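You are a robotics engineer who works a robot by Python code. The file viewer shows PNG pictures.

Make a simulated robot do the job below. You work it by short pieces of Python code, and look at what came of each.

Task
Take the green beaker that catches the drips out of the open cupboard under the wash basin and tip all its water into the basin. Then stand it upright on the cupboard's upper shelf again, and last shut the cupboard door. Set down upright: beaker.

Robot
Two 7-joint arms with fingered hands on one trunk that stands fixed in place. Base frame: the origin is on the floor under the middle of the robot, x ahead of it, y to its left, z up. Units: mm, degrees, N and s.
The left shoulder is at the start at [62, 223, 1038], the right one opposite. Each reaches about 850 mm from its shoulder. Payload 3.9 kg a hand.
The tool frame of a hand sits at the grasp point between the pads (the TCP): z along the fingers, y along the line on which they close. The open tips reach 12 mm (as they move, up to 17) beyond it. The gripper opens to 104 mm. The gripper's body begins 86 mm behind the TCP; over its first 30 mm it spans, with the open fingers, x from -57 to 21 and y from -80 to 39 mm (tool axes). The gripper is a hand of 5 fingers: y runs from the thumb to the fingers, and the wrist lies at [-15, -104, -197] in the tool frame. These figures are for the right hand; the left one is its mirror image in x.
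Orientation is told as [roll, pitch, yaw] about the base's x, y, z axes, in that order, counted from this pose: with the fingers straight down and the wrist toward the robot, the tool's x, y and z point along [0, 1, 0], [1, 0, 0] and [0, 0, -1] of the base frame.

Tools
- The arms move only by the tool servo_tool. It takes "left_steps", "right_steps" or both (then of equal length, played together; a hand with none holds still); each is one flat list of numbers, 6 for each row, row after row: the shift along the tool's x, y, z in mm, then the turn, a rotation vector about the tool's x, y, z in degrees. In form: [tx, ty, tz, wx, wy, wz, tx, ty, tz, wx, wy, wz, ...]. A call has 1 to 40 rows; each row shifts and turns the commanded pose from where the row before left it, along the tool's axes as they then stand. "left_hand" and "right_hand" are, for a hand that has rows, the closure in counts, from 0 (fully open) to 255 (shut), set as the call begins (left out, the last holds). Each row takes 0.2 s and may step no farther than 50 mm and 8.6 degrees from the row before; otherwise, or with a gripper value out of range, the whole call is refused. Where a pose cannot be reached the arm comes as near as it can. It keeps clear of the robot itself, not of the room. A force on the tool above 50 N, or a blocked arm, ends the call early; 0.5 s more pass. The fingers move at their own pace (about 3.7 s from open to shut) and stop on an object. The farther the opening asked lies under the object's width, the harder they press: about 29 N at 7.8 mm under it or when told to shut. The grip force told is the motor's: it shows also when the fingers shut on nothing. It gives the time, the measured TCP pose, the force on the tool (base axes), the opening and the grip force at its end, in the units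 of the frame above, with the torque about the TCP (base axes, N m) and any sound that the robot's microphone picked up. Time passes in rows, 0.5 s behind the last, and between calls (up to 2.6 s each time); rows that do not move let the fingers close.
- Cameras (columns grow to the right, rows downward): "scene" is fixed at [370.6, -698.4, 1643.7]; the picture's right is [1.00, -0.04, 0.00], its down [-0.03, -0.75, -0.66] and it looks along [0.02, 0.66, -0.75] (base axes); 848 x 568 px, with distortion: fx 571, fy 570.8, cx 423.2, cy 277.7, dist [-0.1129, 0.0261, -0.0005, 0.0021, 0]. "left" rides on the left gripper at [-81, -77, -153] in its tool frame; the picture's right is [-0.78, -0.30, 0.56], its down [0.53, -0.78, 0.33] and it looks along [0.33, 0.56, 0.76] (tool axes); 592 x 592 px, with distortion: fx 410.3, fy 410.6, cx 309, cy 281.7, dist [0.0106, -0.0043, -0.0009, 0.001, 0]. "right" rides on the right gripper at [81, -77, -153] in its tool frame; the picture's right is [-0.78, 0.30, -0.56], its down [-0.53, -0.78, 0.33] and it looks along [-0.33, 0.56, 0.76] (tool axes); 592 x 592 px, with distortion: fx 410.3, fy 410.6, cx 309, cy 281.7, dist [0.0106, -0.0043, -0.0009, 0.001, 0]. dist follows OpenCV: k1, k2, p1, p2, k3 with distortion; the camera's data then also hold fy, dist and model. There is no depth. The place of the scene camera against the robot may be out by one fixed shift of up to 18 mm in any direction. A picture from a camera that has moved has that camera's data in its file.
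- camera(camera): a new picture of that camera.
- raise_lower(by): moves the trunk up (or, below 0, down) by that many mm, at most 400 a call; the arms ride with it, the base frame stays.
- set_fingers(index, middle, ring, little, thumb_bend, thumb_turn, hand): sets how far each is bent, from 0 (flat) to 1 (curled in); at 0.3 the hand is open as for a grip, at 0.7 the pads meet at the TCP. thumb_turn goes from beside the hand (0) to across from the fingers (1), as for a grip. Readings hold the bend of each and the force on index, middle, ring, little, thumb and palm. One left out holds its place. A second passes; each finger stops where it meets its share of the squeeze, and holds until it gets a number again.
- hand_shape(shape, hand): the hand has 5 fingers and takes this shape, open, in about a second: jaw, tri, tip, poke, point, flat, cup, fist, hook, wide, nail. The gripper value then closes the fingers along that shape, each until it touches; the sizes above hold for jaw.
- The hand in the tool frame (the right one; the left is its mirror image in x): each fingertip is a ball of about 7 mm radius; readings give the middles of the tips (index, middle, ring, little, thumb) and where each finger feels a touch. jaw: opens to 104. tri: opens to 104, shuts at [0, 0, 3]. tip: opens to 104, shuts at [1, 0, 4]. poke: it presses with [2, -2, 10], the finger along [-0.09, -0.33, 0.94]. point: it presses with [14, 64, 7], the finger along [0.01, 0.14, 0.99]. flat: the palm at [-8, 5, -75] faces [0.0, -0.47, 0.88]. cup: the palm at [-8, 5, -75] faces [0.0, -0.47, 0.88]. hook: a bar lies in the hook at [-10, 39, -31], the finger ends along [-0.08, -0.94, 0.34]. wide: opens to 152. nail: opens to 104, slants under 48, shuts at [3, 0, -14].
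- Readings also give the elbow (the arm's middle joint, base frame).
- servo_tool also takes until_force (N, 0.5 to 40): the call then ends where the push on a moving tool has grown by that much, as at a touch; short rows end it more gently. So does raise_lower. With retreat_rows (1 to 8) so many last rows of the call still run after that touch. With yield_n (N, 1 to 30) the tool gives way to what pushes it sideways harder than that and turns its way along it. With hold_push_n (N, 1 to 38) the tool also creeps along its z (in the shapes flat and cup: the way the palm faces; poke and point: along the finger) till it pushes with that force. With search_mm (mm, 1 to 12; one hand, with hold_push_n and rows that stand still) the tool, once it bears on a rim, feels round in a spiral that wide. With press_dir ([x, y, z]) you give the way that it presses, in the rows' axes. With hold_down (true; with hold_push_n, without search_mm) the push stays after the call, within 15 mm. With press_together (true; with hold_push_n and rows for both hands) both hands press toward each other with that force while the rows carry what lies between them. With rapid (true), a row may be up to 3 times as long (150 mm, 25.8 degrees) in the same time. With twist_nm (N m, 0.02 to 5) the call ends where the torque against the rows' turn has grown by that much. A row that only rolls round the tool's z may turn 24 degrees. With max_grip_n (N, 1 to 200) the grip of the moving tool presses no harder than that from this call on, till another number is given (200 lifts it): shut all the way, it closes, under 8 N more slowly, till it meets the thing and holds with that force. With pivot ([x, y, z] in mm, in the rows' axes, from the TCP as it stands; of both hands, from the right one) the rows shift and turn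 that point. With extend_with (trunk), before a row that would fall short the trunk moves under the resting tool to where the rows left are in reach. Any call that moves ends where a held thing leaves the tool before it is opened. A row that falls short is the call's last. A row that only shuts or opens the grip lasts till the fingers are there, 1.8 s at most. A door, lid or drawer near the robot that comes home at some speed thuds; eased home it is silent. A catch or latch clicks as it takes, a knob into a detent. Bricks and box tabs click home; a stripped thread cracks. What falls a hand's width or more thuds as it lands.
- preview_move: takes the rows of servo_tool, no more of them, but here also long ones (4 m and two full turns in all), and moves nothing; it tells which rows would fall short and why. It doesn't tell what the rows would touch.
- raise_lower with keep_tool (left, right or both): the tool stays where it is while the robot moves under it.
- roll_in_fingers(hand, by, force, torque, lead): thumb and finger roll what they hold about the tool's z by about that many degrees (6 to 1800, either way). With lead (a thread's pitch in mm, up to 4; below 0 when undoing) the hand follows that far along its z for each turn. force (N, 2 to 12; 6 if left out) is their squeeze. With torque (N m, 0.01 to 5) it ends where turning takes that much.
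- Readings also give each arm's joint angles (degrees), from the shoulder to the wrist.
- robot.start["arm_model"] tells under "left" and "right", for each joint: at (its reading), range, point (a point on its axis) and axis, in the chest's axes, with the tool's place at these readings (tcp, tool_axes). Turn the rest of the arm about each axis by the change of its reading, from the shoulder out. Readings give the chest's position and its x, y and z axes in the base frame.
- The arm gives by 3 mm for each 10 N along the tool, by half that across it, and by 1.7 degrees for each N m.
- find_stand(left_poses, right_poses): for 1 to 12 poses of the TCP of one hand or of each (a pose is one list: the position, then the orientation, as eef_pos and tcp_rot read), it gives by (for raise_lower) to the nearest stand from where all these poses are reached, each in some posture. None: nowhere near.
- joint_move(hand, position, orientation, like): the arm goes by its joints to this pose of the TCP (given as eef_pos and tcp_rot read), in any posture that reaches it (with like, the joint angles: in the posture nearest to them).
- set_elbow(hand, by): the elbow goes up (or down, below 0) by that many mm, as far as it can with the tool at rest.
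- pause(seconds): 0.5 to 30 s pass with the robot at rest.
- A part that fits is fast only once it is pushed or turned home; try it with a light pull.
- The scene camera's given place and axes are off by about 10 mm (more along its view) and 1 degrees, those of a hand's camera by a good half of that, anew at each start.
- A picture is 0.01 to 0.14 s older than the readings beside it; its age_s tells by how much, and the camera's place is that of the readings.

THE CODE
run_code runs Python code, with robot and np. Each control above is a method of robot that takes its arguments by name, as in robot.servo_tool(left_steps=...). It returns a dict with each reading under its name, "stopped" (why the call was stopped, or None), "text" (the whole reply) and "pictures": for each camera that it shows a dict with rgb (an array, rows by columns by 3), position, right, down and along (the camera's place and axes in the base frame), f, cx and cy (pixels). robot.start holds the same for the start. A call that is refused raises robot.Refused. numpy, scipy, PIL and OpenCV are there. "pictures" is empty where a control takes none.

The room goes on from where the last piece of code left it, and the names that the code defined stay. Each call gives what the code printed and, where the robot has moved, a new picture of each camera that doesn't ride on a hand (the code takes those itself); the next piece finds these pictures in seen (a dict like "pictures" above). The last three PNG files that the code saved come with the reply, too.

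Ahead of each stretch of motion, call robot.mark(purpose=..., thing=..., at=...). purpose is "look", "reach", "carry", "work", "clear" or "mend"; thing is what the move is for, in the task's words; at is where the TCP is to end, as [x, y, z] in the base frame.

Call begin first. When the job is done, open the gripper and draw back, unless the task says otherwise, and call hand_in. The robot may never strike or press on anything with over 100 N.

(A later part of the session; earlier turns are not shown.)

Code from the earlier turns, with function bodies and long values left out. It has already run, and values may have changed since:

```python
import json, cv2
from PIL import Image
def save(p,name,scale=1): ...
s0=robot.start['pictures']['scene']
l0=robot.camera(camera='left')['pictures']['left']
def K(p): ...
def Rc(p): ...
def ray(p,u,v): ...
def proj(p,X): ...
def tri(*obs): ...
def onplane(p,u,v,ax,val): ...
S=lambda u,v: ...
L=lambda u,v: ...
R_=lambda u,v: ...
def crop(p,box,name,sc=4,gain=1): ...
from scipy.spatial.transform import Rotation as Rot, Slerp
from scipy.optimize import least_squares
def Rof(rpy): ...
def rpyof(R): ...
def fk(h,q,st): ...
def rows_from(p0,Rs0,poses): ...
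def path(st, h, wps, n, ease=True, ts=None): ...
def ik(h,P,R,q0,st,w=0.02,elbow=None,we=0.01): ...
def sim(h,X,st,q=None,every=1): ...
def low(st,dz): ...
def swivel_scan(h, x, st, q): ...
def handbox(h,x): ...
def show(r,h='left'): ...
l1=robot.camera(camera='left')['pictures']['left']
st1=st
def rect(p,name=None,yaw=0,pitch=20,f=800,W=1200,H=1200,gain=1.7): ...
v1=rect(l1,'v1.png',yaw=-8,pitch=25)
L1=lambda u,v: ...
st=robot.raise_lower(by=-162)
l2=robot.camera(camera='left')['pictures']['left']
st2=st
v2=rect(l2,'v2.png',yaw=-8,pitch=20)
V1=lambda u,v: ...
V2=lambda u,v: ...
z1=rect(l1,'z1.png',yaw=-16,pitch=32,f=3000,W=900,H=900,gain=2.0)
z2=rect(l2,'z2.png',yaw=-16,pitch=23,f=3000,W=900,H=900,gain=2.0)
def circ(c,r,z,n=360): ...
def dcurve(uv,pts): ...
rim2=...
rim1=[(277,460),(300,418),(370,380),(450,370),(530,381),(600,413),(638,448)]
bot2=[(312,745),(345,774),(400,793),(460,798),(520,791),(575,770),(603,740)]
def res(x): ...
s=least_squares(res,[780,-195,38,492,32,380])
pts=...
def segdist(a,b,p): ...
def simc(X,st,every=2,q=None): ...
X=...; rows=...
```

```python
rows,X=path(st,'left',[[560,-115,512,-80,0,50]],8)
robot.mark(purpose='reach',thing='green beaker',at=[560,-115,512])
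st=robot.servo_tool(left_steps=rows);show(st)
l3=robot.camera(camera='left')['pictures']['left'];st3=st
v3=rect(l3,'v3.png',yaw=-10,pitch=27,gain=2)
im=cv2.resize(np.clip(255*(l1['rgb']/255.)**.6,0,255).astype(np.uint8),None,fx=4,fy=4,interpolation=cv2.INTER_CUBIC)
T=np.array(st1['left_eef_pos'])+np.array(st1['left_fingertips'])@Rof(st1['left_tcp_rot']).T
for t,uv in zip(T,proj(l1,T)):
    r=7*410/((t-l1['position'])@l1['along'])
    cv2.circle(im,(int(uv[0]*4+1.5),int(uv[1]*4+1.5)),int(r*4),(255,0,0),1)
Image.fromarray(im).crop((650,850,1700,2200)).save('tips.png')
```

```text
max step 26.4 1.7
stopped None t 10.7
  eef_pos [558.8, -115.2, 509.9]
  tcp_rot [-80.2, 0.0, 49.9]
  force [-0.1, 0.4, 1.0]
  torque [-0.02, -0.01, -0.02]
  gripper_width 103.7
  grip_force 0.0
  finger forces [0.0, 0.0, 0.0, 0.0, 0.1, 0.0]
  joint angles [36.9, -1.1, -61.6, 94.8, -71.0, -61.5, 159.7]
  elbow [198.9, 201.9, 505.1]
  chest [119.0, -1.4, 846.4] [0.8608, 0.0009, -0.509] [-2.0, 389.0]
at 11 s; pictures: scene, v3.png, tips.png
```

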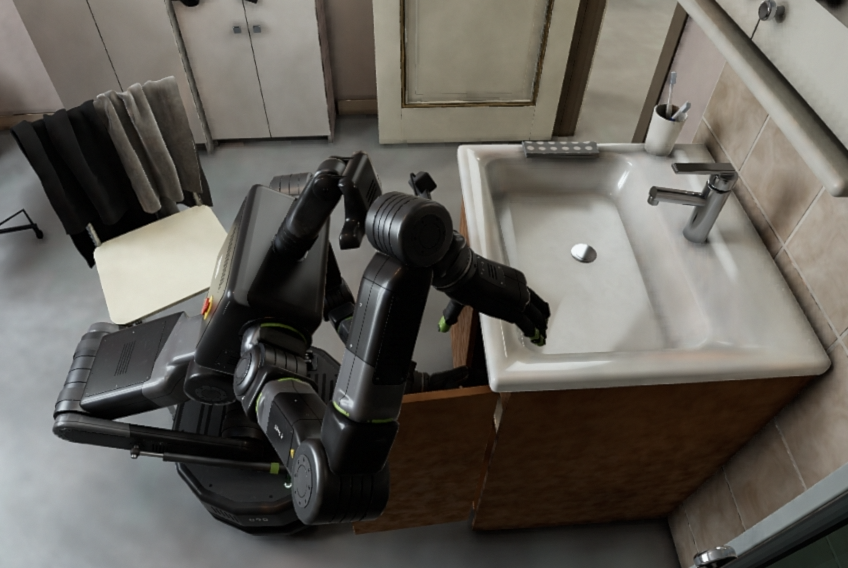

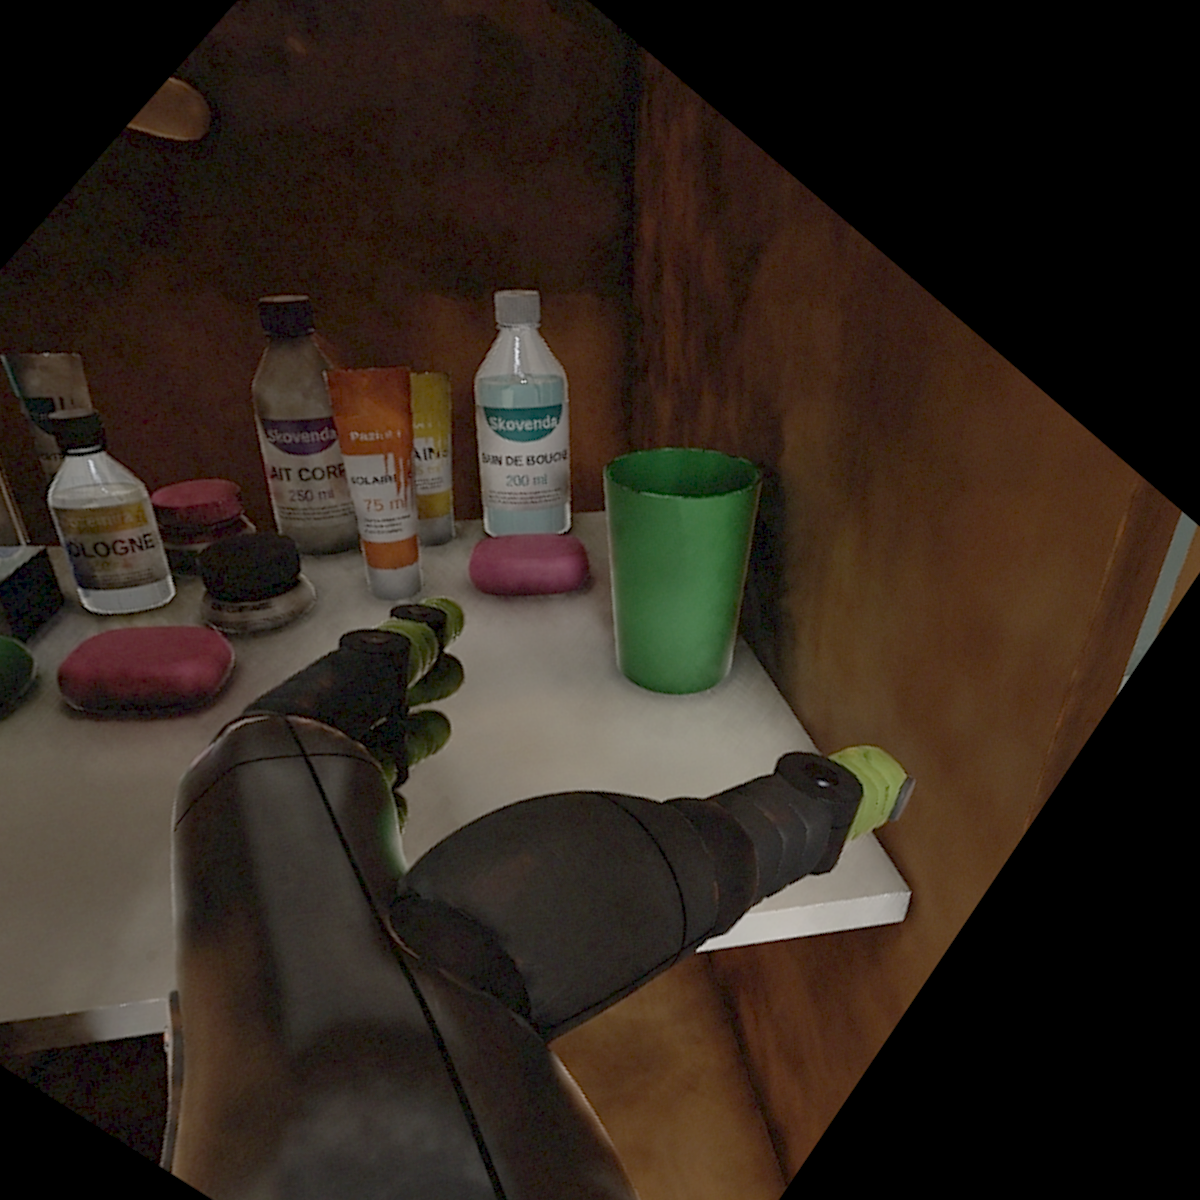

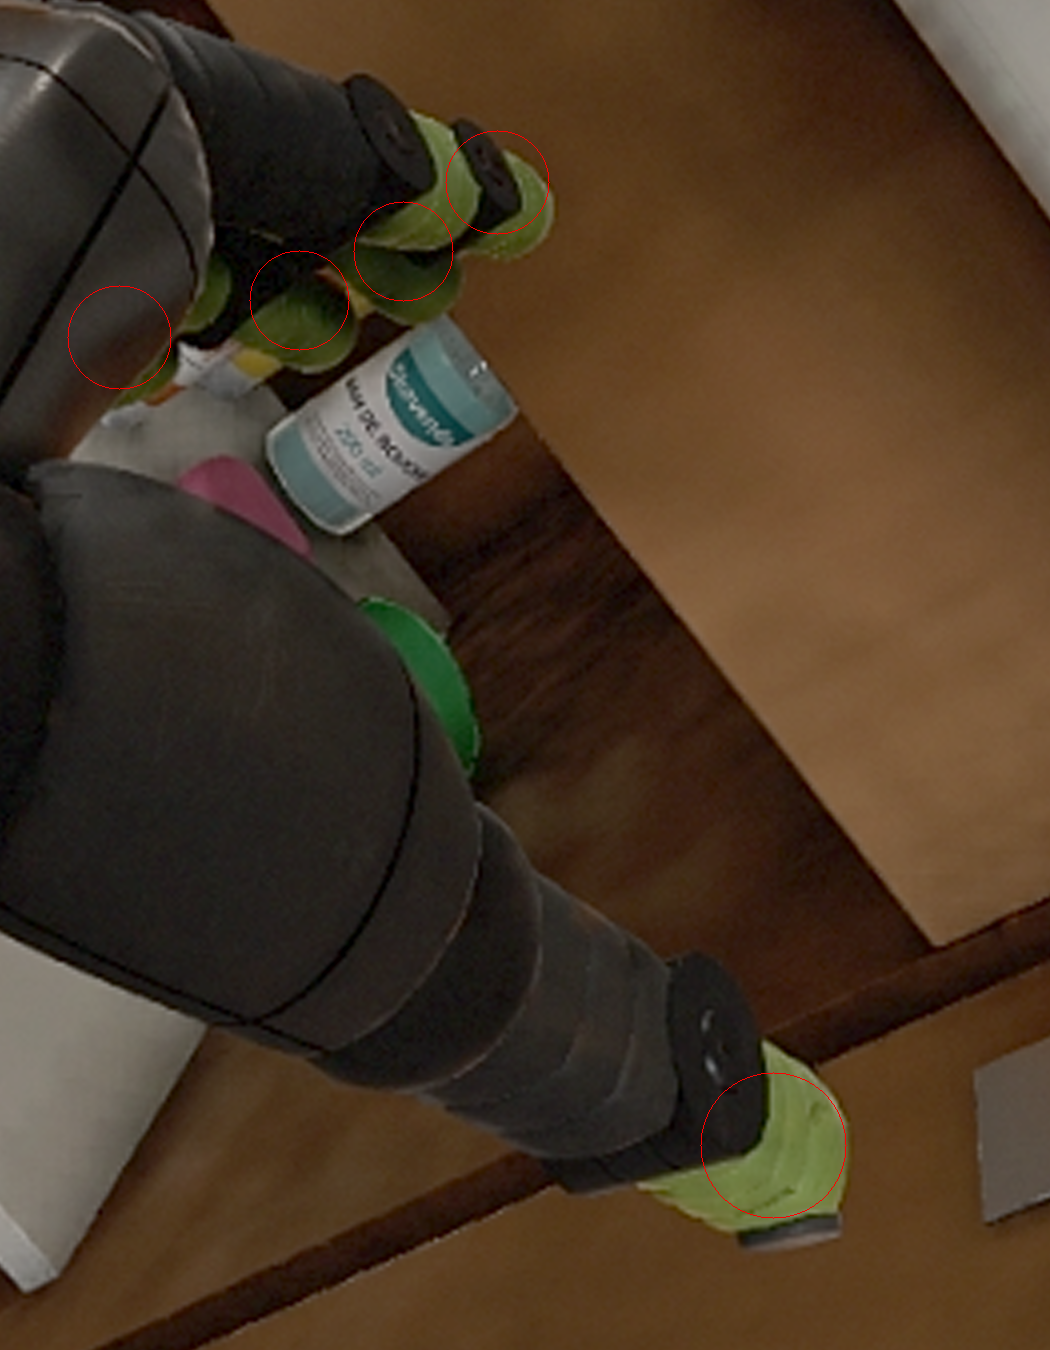

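```python
V3=lambda u,v:(v3,u,v)
print('shelf corner',tri(V1(823,985),V3(911,891)))
print('label',tri(V1(588,627),V2(586,541),V3(522,423)))
print('tube top',tri(V2(509,503),V3(409,366)),'base',onplane(*V3(397,601),2,380))
print('soap',onplane(*V3(480,596),2,380),onplane(*V3(580,594),2,380))
print('wall',onplane(*V3(820,752),2,380),onplane(*V3(745,640),2,380))
z3=rect(l3,None,yaw=-16,pitch=25,f=2200,W=900,H=900,gain=2.0)
def overlay(p,x,name):
    im=p['rgb'].copy()
    for r,z in ((x[2],x[3]),(x[4],x[5])):
        for u,v in proj(p,circ(x[:2],r,z,60)): cv2.circle(im,(int(round(u)),int(round(v))),1,(255,0,0),-1)
    Image.fromarray(im).save(name)
overlay(z3,s.x,'z3.png')
for x in ([781,-196,462,-62,0,25],[781,-196,462,-60,0,30]):
  q=np.array([75,-21,-35,30,-37,-15,125.])
  for k in range(0,70,15):
    qq,e,pts=ik('left',np.array(x[:3]),Rof(x[3:]),q+[0,0,-k,0,0,0,k],st)
    print(x[5],qq.round(),pts[3].round(),'door %.0f'%segdist(pts[3][:2],pts[5][:2],np.array([541,48.])))
```

```text
shelf corner (array([ 605.9, -241.9,  378.6]), [1.0, 1.0])
label (array([ 964.9, -129.1,  472.3]), [1.6, 1.9, 2.0])
tube top (array([874.8, -58.3, 530.6]), [1.7, 1.7]) base [887.8 -34.9 380. ]
soap [885.7 -88.7 380. ] [ 877.2 -154.5  380. ]
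wall [ 690.1 -242.   380. ] [ 799.2 -242.4  380. ]
25 [ 75. -21. -36.  31. -35. -16. 123.] [374.  96. 622.] door 60
25 [ 78. -18. -50.  31. -32. -18. 136.] [385. 109. 628.] door 52
25 [ 81. -15. -65.  31. -28. -20. 148.] [398. 118. 637.] door 45
25 [ 85. -14. -79.  31. -23. -22. 159.] [409. 124. 650.] door 39
25 [ 88. -14. -88.  31. -19. -23. 166.] [416. 125. 660.] door 37
30 [ 74. -23. -35.  32. -43. -22. 129.] [368.  85. 624.] door 76
30 [ 77. -20. -48.  32. -36. -25. 137.] [380.  97. 629.] door 68
30 [ 80. -18. -62.  32. -29. -27. 146.] [392. 107. 637.] door 61
30 [ 84. -16. -76.  32. -21. -29. 154.] [404. 113. 650.] door 54
30 [ 87. -16. -86.  32. -16. -30. 160.] [411. 115. 659.] door 51
at 11 s; pictures: z3.png
```

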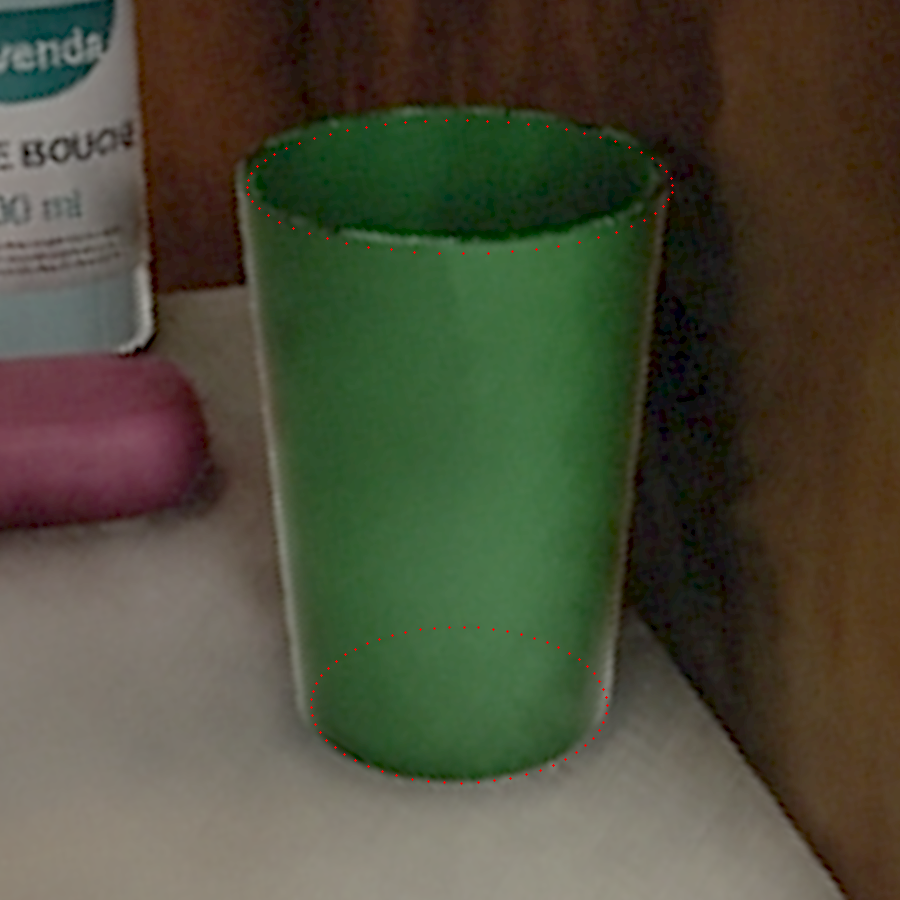

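```python
rim3=[(240,175),(272,138),(350,114),(460,106),(560,117),(640,146),(669,182),(630,218),(560,236),(460,243),(360,236),(280,214)]
bot3=[(308,725),(340,756),(400,777),(460,781),(520,775),(570,756),(604,722)]
def res(x):
    c=x[:2];return np.r_[dcurve(proj(z2,circ(c,x[2],x[3])),rim2),dcurve(proj(z1,circ(c,x[2],x[3])),rim1),dcurve(proj(z2,circ(c,x[4],x[5])),bot2),dcurve(proj(z3,circ(c,x[2],x[3])),rim3),dcurve(proj(z3,circ(c,x[4],x[5])),bot3)]
s=least_squares(res,s.x);print(s.x,np.abs(s.fun).max())
rows,X=path(st,'left',[[705,-140,490,-63,0,47]],9)
robot.mark(purpose='reach',thing='green beaker',at=[705,-140,490])
st=robot.servo_tool(left_steps=rows);show(st)
l4=robot.camera(camera='left')['pictures']['left'];st4=st
v4=rect(l4,'v4.png',yaw=-18,pitch=38,gain=2,f=1100)
overlay(v4,s.x,'v4.png')
```

```text
[ 775.6 -192.5   39.1  494.2   30.9  382.6] 9.157826365045777
max step 22.2 2.6
stopped None t 13.0
  eef_pos [706.4, -139.1, 490.4]
  tcp_rot [-62.8, 0.2, 47.1]
  force [-1.2, 0.3, 0.5]
  torque [-0.01, 0.01, 0.01]
  gripper_width 103.7
  grip_force 0.1
  finger forces [0.1, 0.0, 0.0, 0.1, 0.0, 0.0]
  joint angles [72.5, -3.5, -73.5, 71.1, -28.2, -66.4, 154.5]
  elbow [374.5, 188.2, 591.2]
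  chest [120.2, -2.2, 848.4] [0.8607, 0.001, -0.5091] [-2.0, 389.0]
at 13 s; pictures: scene, v4.png
```

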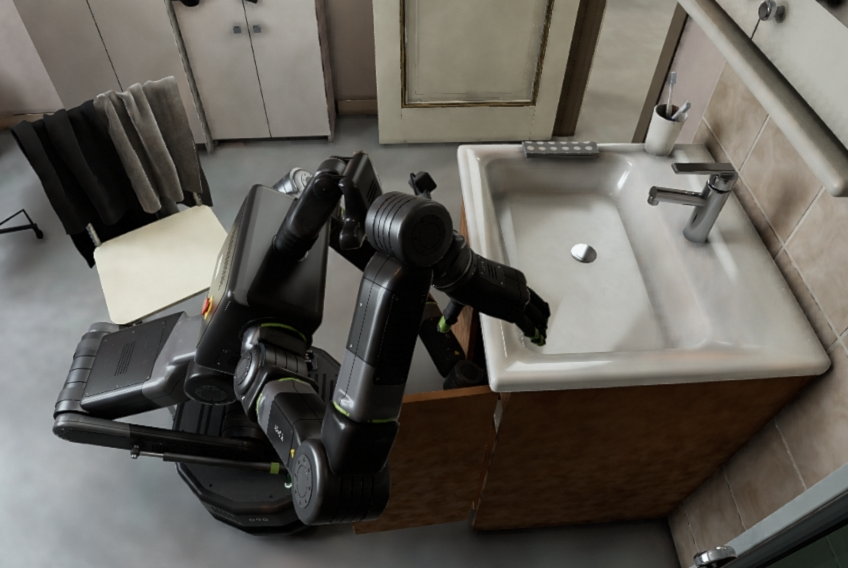

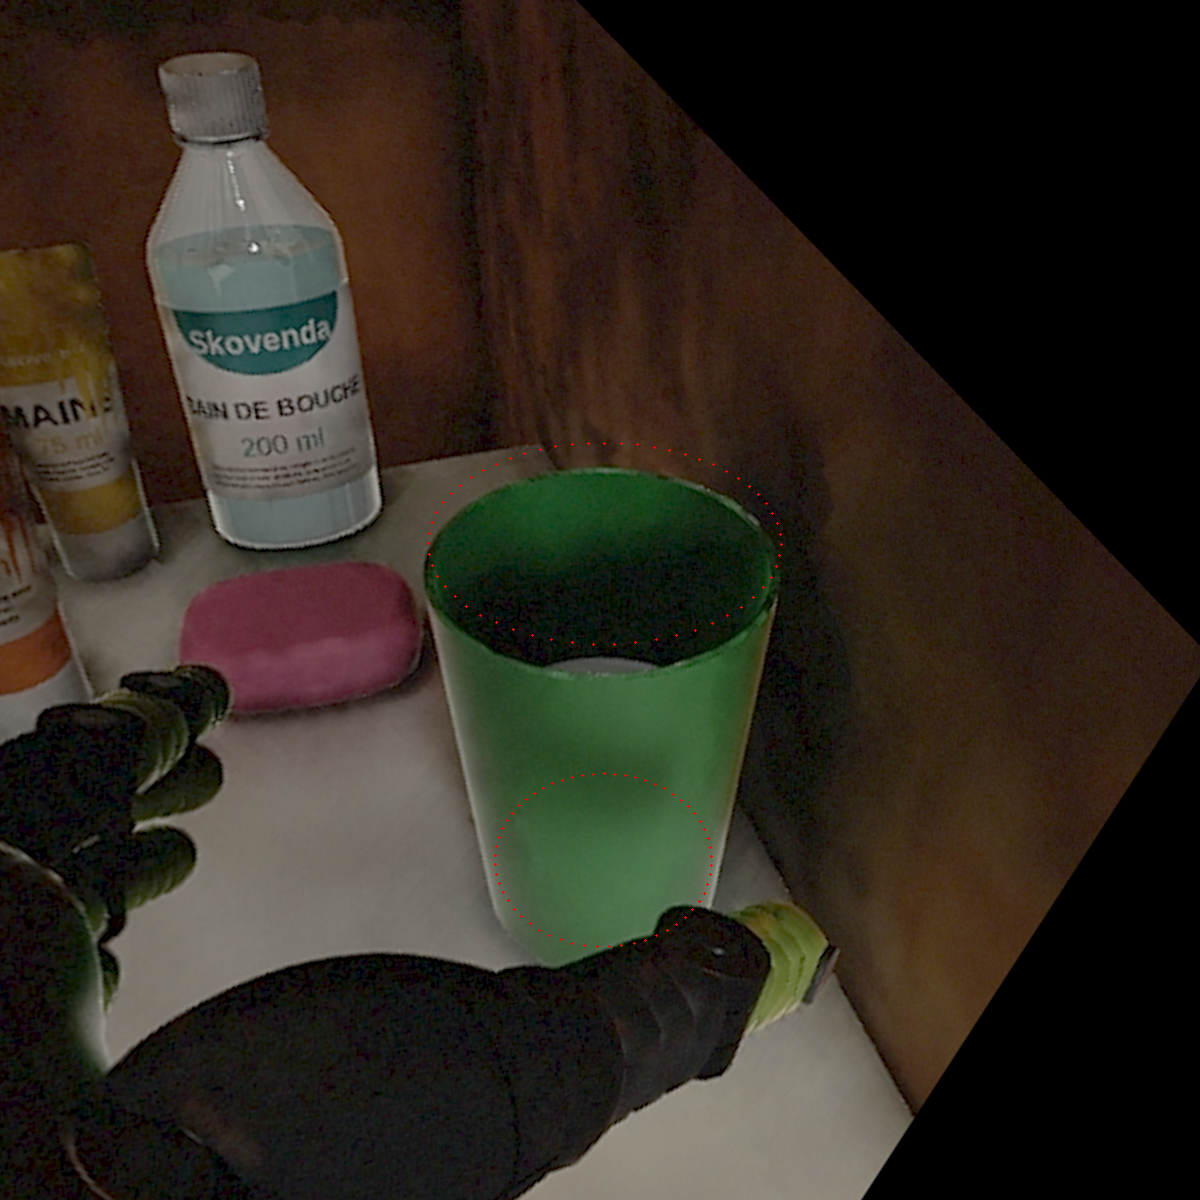

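```python
V4=lambda u,v:(v4,u,v)
rim4=[(424,565),(440,527),(490,490),(545,473),(600,467),(660,474),(720,496),(765,532),(780,570),(765,613),(720,651),(660,673),(600,679),(540,672),(480,645),(440,610)]
for nm,l,t in (('1',l1,st1),('2',l2,st2),('3',l3,st3),('4',l4,st4)):
    R=Rof(t['left_tcp_rot']);print(nm,R.T@(l['position']-np.array(t['left_eef_pos'])),(R.T@l['along']).round(4).tolist())
def corr(v,l,e):
    C=Rc(l).T;dR=Rot.from_rotvec(C@np.radians(e[3:6])).as_matrix()
    q=dict(v);q['position']=np.array(v['position'])+C@e[:3]
    for k in ('right','down','along'): q[k]=dR@np.array(v[k])
    return q
own={id(v1):l1,id(z1):l1,id(v2):l2,id(z2):l2,id(v3):l3,id(z3):l3,id(v4):l4,id(l0):l0,id(l1):l1}
tracks=[[V1(588,627),V2(586,541),V3(522,423),V4(261,343)],[V1(589,664),V2(588,583),V3(526,480),V4(283,441)],[V1(823,985),V3(911,891)],[V1(945,569),V2(1008,238)],
 [V1(682,672),V4(541,444)],[V2(585,446),V3(517,293),V4(208,66)],[L1(172,282),L(838,684)],[V2(509,503),V3(409,366)]]
curves=[(z1,rim1,0),(z2,rim2,0),(z3,rim3,0),(v4,rim4,0),(z2,bot2,1),(z3,bot3,1)]
def resb(x):
    e=x[6:12];r=[e[:3]/3.5,e[3:]/0.4]
    for v,pts,k in curves:
        r.append(dcurve(proj(corr(v,own[id(v)],e),circ(x[:2],x[2+2*k],x[3+2*k],120)),pts)/v['f']*410/1.5)
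    for t in tracks:
        ob=[(corr(v,own[id(v)],e),a,b) for v,a,b in t];Xp,_=tri(*ob)
        for v,a,b in ob: r.append((proj(v,Xp)[0]-[a,b])/v['f']*410/1.5)
    return np.concatenate(r)
sb=least_squares(resb,np.r_[s.x,np.zeros(6)]);print(sb.x.round(2).tolist(),np.sqrt((sb.fun**2).mean()))
E=sb.x[6:]
for t in tracks: print(tri(*[(corr(v,own[id(v)],E),a,b) for v,a,b in t]),tri(*t))
# view 4 alone, radius 39
s4=least_squares(lambda x:dcurve(proj(v4,circ(x[:2],sb.x[2],x[2])),rim4),[775,-192,490]);print('alone',s4.x)
for z in (375,380): print('wall',onplane(*V4(912,1112),2,z),onplane(*V4(790,890),2,z),onplane(corr(v4,l4,E),912,1112,2,z))
```

```text
1 [ -81.7  -77.2 -153.1] [0.3324, 0.5565, 0.7615]
2 [ -81.6  -78.3 -154.2] [0.3364, 0.5575, 0.7589]
3 [ -83.8  -75.8 -153.7] [0.3331, 0.5551, 0.7622]
4 [ -82.2  -77.3 -152.2] [0.3329, 0.5569, 0.761]
[762.27, -182.51, 37.8, 498.79, 29.95, 389.72, -3.11, -4.81, -3.19, -0.0, -0.16, 0.11] 0.6379853932991792
(array([ 953.5, -121.1,  474.7]), [2.1, 2.2, 2.4, 2.0]) (array([ 951.9, -127.6,  475.3]), [4.0, 1.3, 2.0, 4.1])
(array([ 953.7, -122. ,  434. ]), [1.0, 2.1, 1.7, 0.5]) (array([ 950.5, -128.5,  435.6]), [2.9, 1.5, 1.2, 2.3])
(array([ 597. , -230.8,  387.1]), [0.7, 0.7]) (array([ 605.9, -241.9,  378.6]), [1.0, 1.0])
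(array([ 558.6, -233.8,  697.2]), [0.0, 0.0]) (array([ 561. , -240.3,  697. ]), [0.0, 0.0])
(array([1138.9, -267.2,  305.3]), [1.1, 1.1]) (array([1177. , -283.7,  283.6]), [3.1, 3.1])
(array([ 955.4, -121.5,  560. ]), [1.7, 1.5, 0.7]) (array([ 943.8, -126.9,  560.9]), [0.8, 1.1, 1.6])
(array([513.2,  99.5, 675.4]), [0.2, 0.2]) (array([511.1,  94.7, 676.3]), [4.1, 4.1])
(array([870.7, -51.7, 531.6]), [2.4, 2.4]) (array([874.8, -58.3, 530.6]), [1.7, 1.7])
alone [ 764.6 -188.4  494.7]
wall [ 684.8 -240.5  375. ] [ 752.4 -241.   375. ] [ 684.3 -235.9  375. ]
wall [ 682.9 -238.3  380. ] [ 749.1 -238.8  380. ] [ 682.4 -233.7  380. ]
at 13 s; pictures: none, as the robot has not moved
```

```python
print('door edge',tri((corr(v1,l1,E),180,362),(corr(l0,l0,E),886/1.5,650/1.5)),onplane(corr(v2,l2,E),250,670,0,555),onplane(corr(v1,l1,E),180,362,0,538))
rows,X=path(st,'left',[[745,-166,474,-63,0,39],[769,-189,460,-63,0,31]],10)
q=simc(X,st,1);print(robot.preview_move(left_steps=rows)['text'])
for x in X:
    R=Rof(x[3:]);T=x[:3]+np.array(st['left_fingertips'])@R.T
    print((np.linalg.norm(T[:,:2]-[766,-187],axis=1)-37-7).round(),T[4].round())
for k in range(-30,50,15):
    qq,e,pts=ik('left',X[-1,:3],Rof(X[-1,3:]),q+[0,0,-k,0,0,0,k],st)
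    print(qq.round(),pts[3].round(),'door %.0f'%segdist(pts[3][:2],pts[5][:2],np.array([538,50.])))
```

```text
door edge (array([516.3,  51.8, 799. ]), [0.6, 0.6]) [555.   60.2 540. ] [538.   59.9 795.9]
max step 11.6 2.2
1 [ 711. -142.  489.  -63.    0.   46.] q [ 73.  -4. -74.  69. -28. -64. 155.] e0 elb [376. 181. 593.] door 80 apron 142 thumb y -186 camz 631
2 [ 718. -146.  486.  -63.    0.   45.] q [ 74.  -4. -74.  67. -28. -62. 155.] e0 elb [379. 178. 597.] door 75 apron 142 thumb y -190 camz 628
3 [ 726. -152.  483.  -63.    0.   43.] q [ 75.  -5. -74.  64. -27. -58. 155.] e0 elb [383. 173. 601.] door 70 apron 142 thumb y -194 camz 624
4 [ 735. -158.  479.  -63.    0.   41.] q [ 76.  -6. -74.  60. -27. -54. 156.] e0 elb [386. 168. 606.] door 64 apron 142 thumb y -199 camz 620
5 [ 744. -165.  475.  -63.    0.   39.] q [ 77.  -7. -74.  56. -27. -50. 156.] e0 elb [390. 162. 611.] door 58 apron 141 thumb y -204 camz 616
6 [ 751. -171.  471.  -63.    0.   37.] q [ 78.  -8. -74.  52. -26. -45. 157.] e0 elb [393. 155. 616.] door 53 apron 139 thumb y -209 camz 612
7 [ 758. -177.  467.  -63.    0.   35.] q [ 79. -10. -75.  48. -27. -41. 157.] e0 elb [395. 149. 621.] door 49 apron 137 thumb y -213 camz 609
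8 [ 763. -183.  464.  -63.    0.   33.] q [ 80. -11. -75.  44. -27. -37. 158.] e0 elb [397. 142. 626.] door 47 apron 135 thumb y -217 camz 606
9 [ 767. -186.  462.  -63.    0.   32.] q [ 80. -12. -75.  41. -27. -34. 159.] e0 elb [399. 137. 630.] door 45 apron 133 thumb y -220 camz 603
10 [ 769. -189.  460.  -63.    0.   31.] q [ 81. -12. -75.  39. -28. -32. 159.] e0 elb [399. 133. 632.] door 45 apron 131 thumb y -221 camz 602
every row is in reach
left fingertips at the last pose, as now bent (base frame): [[822.0, -164.0, 464.0], [819.0, -158.0, 448.0], [814.0, -147.0, 435.0], [800.0, -129.0, 430.0], [720.0, -221.0, 459.0]]
[40. 46. 55. 75. 51.] [ 671. -186.  488.]
[34. 40. 49. 68. 45.] [ 677. -190.  485.]
[27. 33. 41. 59. 38.] [ 684. -194.  482.]
[21. 26. 34. 50. 31.] [ 692. -199.  478.]
[17. 21. 27. 42. 25.] [ 699. -204.  474.]
[14. 17. 23. 35. 21.] [ 705. -209.  470.]
[13. 16. 20. 30. 17.] [ 711. -213.  466.]
[14. 15. 18. 26. 16.] [ 715. -217.  463.]
[15. 16. 18. 24. 15.] [ 717. -220.  460.]
[16. 17. 18. 23. 14.] [ 719. -221.  459.]
[ 72. -17. -48.  39. -41. -26. 142.] [367. 112. 607.] door 69
[ 76. -14. -62.  39. -34. -30. 151.] [383. 125. 618.] door 60
[ 81. -12. -75.  39. -28. -32. 159.] [399. 133. 632.] door 52
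[ 85. -12. -88.  39. -21. -34. 168.] [413. 136. 649.] door 46
[ 88. -12. -95.  39. -18. -35. 172.] [419. 136. 659.] door 44
[ 88. -12. -95.  39. -18. -35. 172.] [419. 136. 659.] door 44
at 13 s; pictures: scene
```

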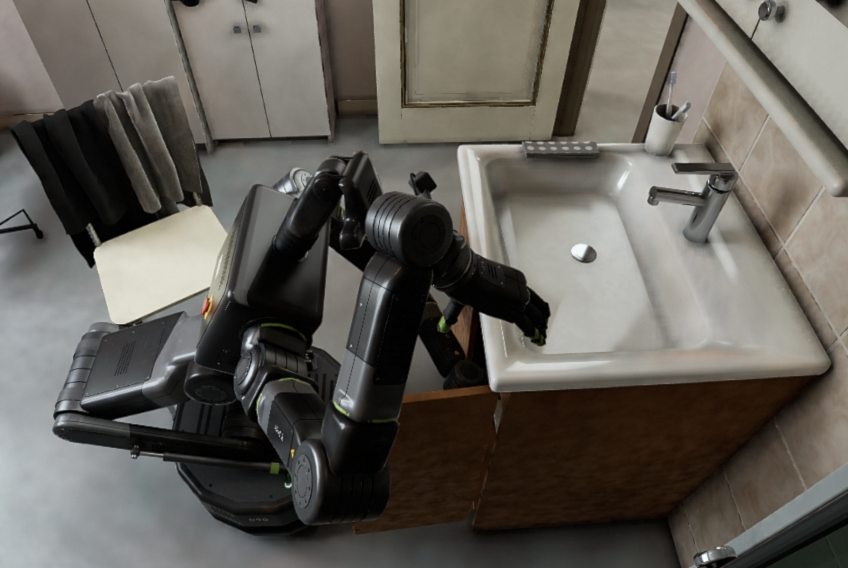

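```python
s4p=seen['scene']
def draw(p,box,name,lines,sc=5,gain=2.0):
    a=np.clip(255*(p['rgb']/255.)**(1/gain),0,255).astype(np.uint8)
    im=cv2.resize(a[box[1]:box[3],box[0]:box[2]],None,fx=sc,fy=sc,interpolation=cv2.INTER_CUBIC)
    for Ls,col in lines:
        uv=(proj(p,Ls)-box[:2]+.5)*sc
        cv2.polylines(im,[uv.astype(np.int32)],False,col,1)
        for u in uv: cv2.circle(im,tuple(int(k) for k in u),3,col,-1)
    Image.fromarray(im).save(name)
p,Q,pts=fk('left',st['left_joint angles'],st);print(p,pts)
draw(s4p,np.array([320,230,520,420]),'a.png',[(pts[3:7],(255,0,0)),([[538,50,800],[538,50,560],[538,50,100]],(0,255,0)),([[511,95,676]],(0,255,255))],6)
p,Q,pr=fk('right',robot.start['right_joint angles'],robot.start);p,Q,pl=fk('left',robot.start['left_joint angles'],robot.start)
print(pr,[( (x-s0['position'])@s0['along']).round() for x in pr],[( (x-s0['position'])@s0['along']).round() for x in pl])
draw(s0,np.array([200,0,600,470]),'b.png',[(pr[3:7],(255,0,0)),(pl[3:7],(255,0,0))],3)
```

```text
[ 705.9 -139.5  493.6] [[152.6 152.1 829.8]
 [152.5 221.6 829.9]
 [218.2 215.8 757. ]
 [374.9 182.9 591.5]
 [423.1  98.4 574. ]
 [501.1 -91.8 569.9]
 [552.3 -94.2 549.9]]
[[  63.7 -153.3 1038.8]
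 [  63.7 -222.8 1038.9]
 [ 122.3 -293.9 1072.9]
 [ 265.4 -447.8 1166.9]
 [ 310.5 -408.  1245.2]
 [ 382.  -291.1 1398.6]
 [ 415.  -291.1 1354.6]] [np.float64(807.0), np.float64(761.0), np.float64(690.0), np.float64(521.0), np.float64(490.0), np.float64(453.0), np.float64(487.0)] [np.float64(1009.0), np.float64(1055.0), np.float64(1055.0), np.float64(1036.0), np.float64(950.0), np.float64(756.0), np.float64(790.0)]
at 13 s; pictures: a.png, b.png
```

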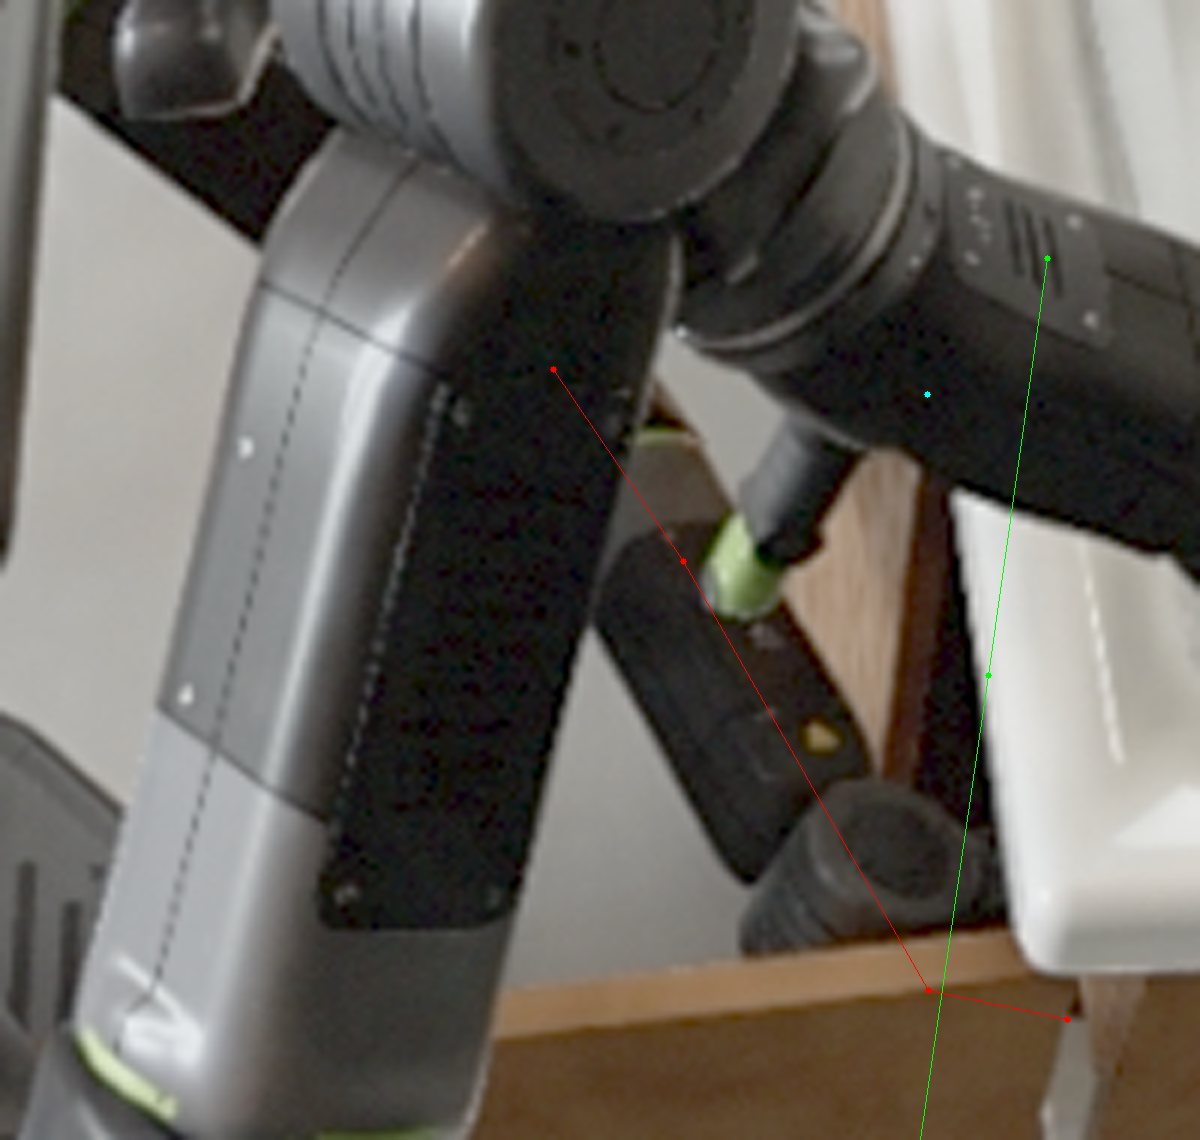

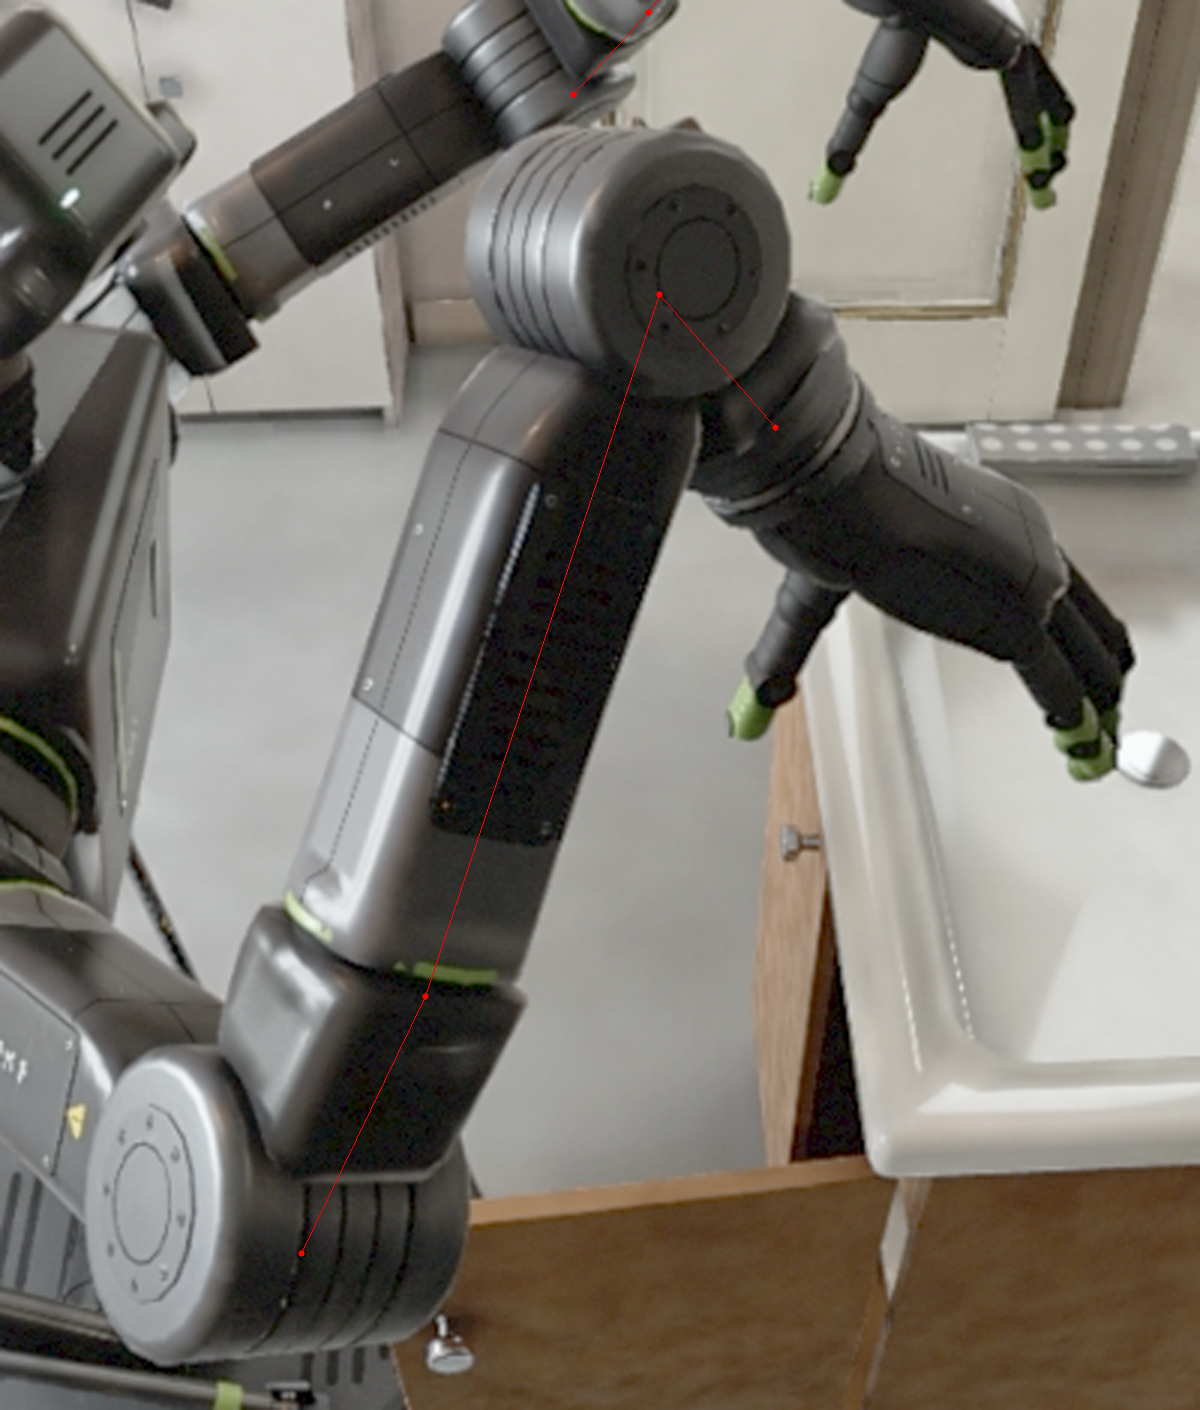

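```python
rows,X=path(st,'left',[[744,-165,474,-63,0,40],[768,-188,460,-63,0,32]],10)
robot.mark(purpose='reach',thing='green beaker',at=[768,-188,460])
st=robot.servo_tool(left_steps=rows,until_force=5);show(st)
l5=robot.camera(camera='left')['pictures']['left'];st5=st
v5=rect(l5,'v5.png',yaw=-22,pitch=42,gain=2.2,f=900)
overlay(v5,[766,-187,38.5,495,30,383],'v5.png')
p,Q,pts=fk('left',st['left_joint angles'],st);print('door',segdist(pts[4][:2],pts[5][:2],np.array([532,52.])))
```

```text
max step 11.5 2.0
stopped None t 17.0
  eef_pos [768.8, -188.7, 461.0]
  tcp_rot [-62.8, -0.1, 32.1]
  force [-0.3, 0.2, 0.6]
  torque [0.02, -0.01, -0.01]
  gripper_width 103.7
  grip_force 0.1
  finger forces [0.0, 0.0, 0.1, 0.0, 0.0, 0.0]
  joint angles [83.3, -11.6, -81.6, 41.2, -23.2, -36.0, 162.4]
  elbow [404.0, 140.9, 640.8]
  chest [120.7, -2.3, 847.9] [0.8601, 0.001, -0.5102] [-2.0, 389.0]
door 39.03940704537947
at 17 s; pictures: scene, v5.png
```

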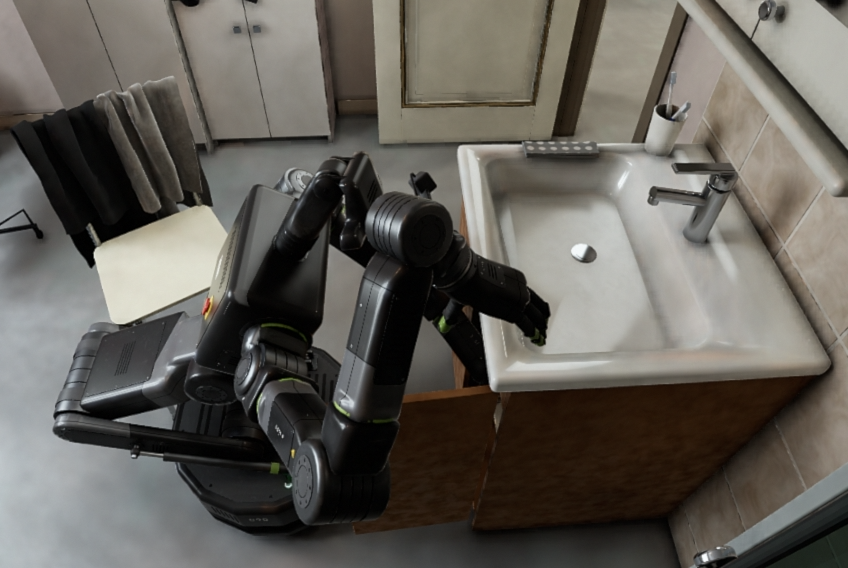

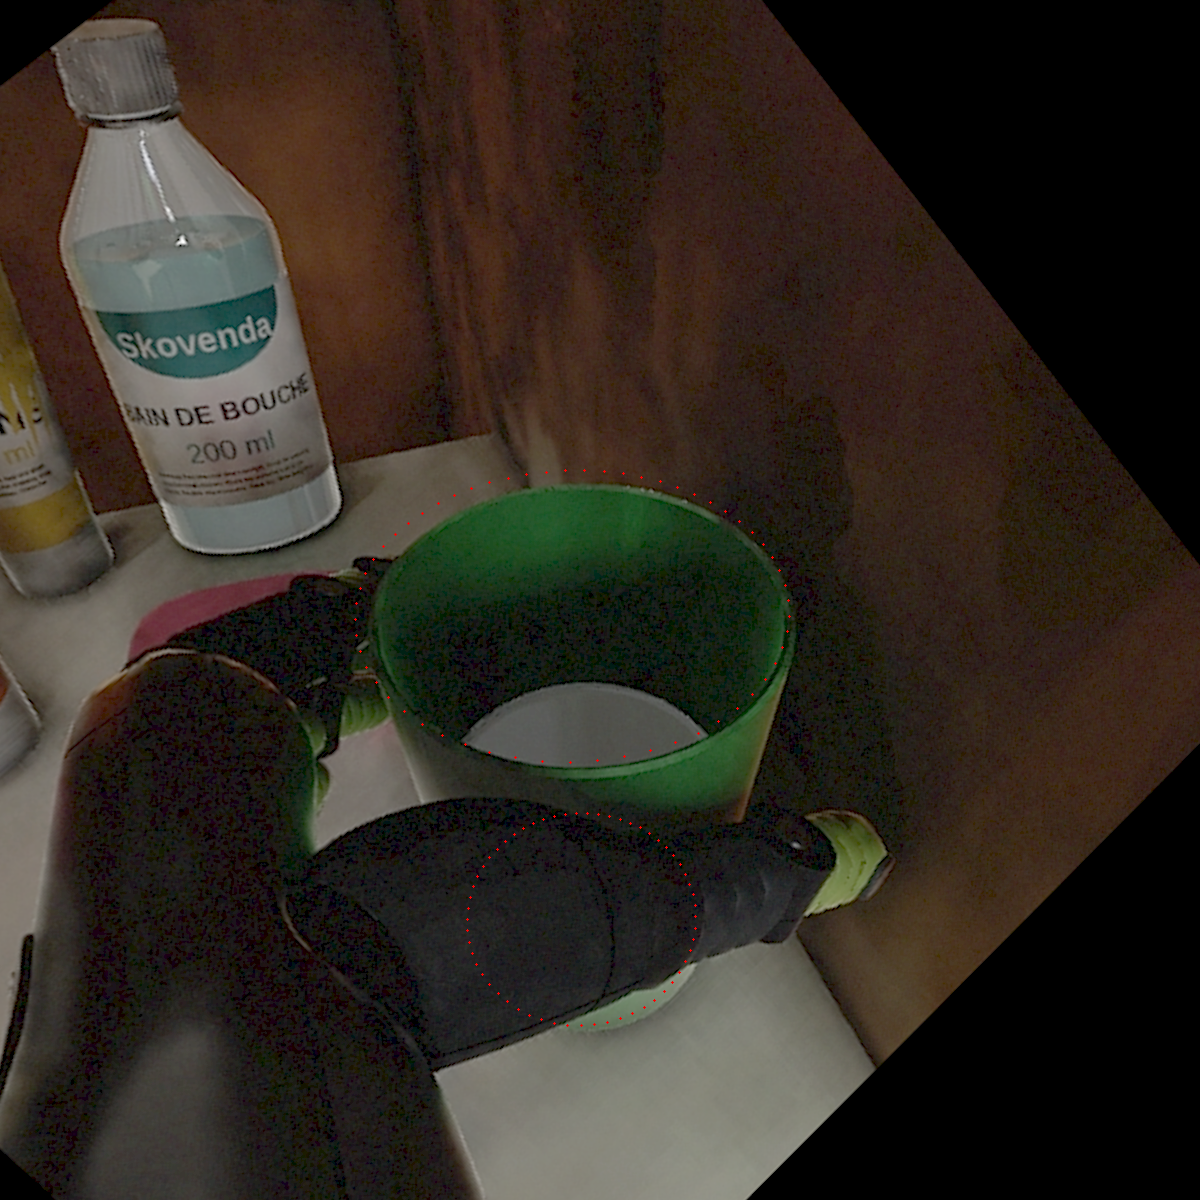

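```python
st=robot.servo_tool(left_steps=[0]*6*7,left_hand=255,max_grip_n=16);print(st['text'])
l6=robot.camera(camera='left')['pictures']['left'];st6=st
v6=rect(l6,'v6.png',yaw=-22,pitch=42,gain=2.2,f=900)
overlay(v6,[766,-187,38.5,495,30,383],'v6.png')
T=np.array(st['left_eef_pos'])+np.array(st['left_fingertips'])@Rof(st['left_tcp_rot']).T;print(T)
```

```text
time_s: 20.4
left_eef_pos: [768.3, -188.2, 459.2]
left_tcp_rot: [-62.6, -0.1, 32.1]
left_force: [-0.8, 0.6, 0.1]
left_mean force: [-0.08, -0.11, 0.15]
left_torque: [0.01, 0.0, -0.01]
left_gripper_width: 59.2
left_grip_force: 15.6
left_shape: jaw
left_bend: [0.5, 0.49, 0.51, 0.54, 0.45, 0.99]
left_finger forces: [8.9, 5.1, 2.8, 0.0, 17.0, 0.1]
left_fingertips: [[-6.6, 33.4, 4.9], [11.0, 33.8, 4.6], [28.5, 33.6, 0.4], [43.0, 29.7, -12.2], [-0.9, -41.7, 2.7]]
left_touch: [[-6.0, 28.8, 3.0], [10.7, 29.3, 2.7], [27.0, 27.6, 1.0], -, [0.1, -38.0, -3.9]]
left_joint angles: [83.3, -11.7, -81.6, 41.0, -23.4, -36.0, 162.4]
left_elbow: [407.0, 135.8, 641.1]
right_eef_pos: [487.4, -277.6, 1036.6]
right_tcp_rot: [0.2, -0.4, 0.0]
right_force: [-0.3, -0.3, -0.5]
right_mean force: [-0.02, 0.03, 0.02]
right_torque: [0.0, 0.01, -0.01]
right_gripper_width: 103.6
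right_grip_force: 0.1
right_shape: jaw
right_bend: [0.3, 0.3, 0.3, 0.3, 0.3, 0.97]
right_finger forces: [0.1, 0.1, 0.0, 0.0, 0.0, 0.0]
right_fingertips: [[6.2, 58.3, 2.7], [-11.4, 58.6, 4.1], [-28.5, 59.3, -0.3], [-43.2, 57.1, -18.9], [0.0, -58.9, 2.0]]
right_joint angles: [170.0, 50.4, -73.4, 90.9, -81.1, 115.5, -136.3]
right_elbow: [289.7, -462.5, 1002.9]
left joints allow a turn about the tool's z of: [20.0, -60.0]
trunk travel left (down, up): [-2.0, 389.0]
chest position: [120.6, -2.4, 847.9]
chest axes: [[0.8601, 0.0011, -0.5101], [0.0, 1.0, 0.0021], [0.5101, -0.0018, 0.8601]]
[[ 800.5 -176.7  462.9]
 [ 796.4 -169.4  447.4]
 [ 790.  -159.5  433.8]
 [ 777.2 -146.4  426.7]
 [ 734.5 -212.7  458.7]]
at 20 s; pictures: scene, v6.png
```

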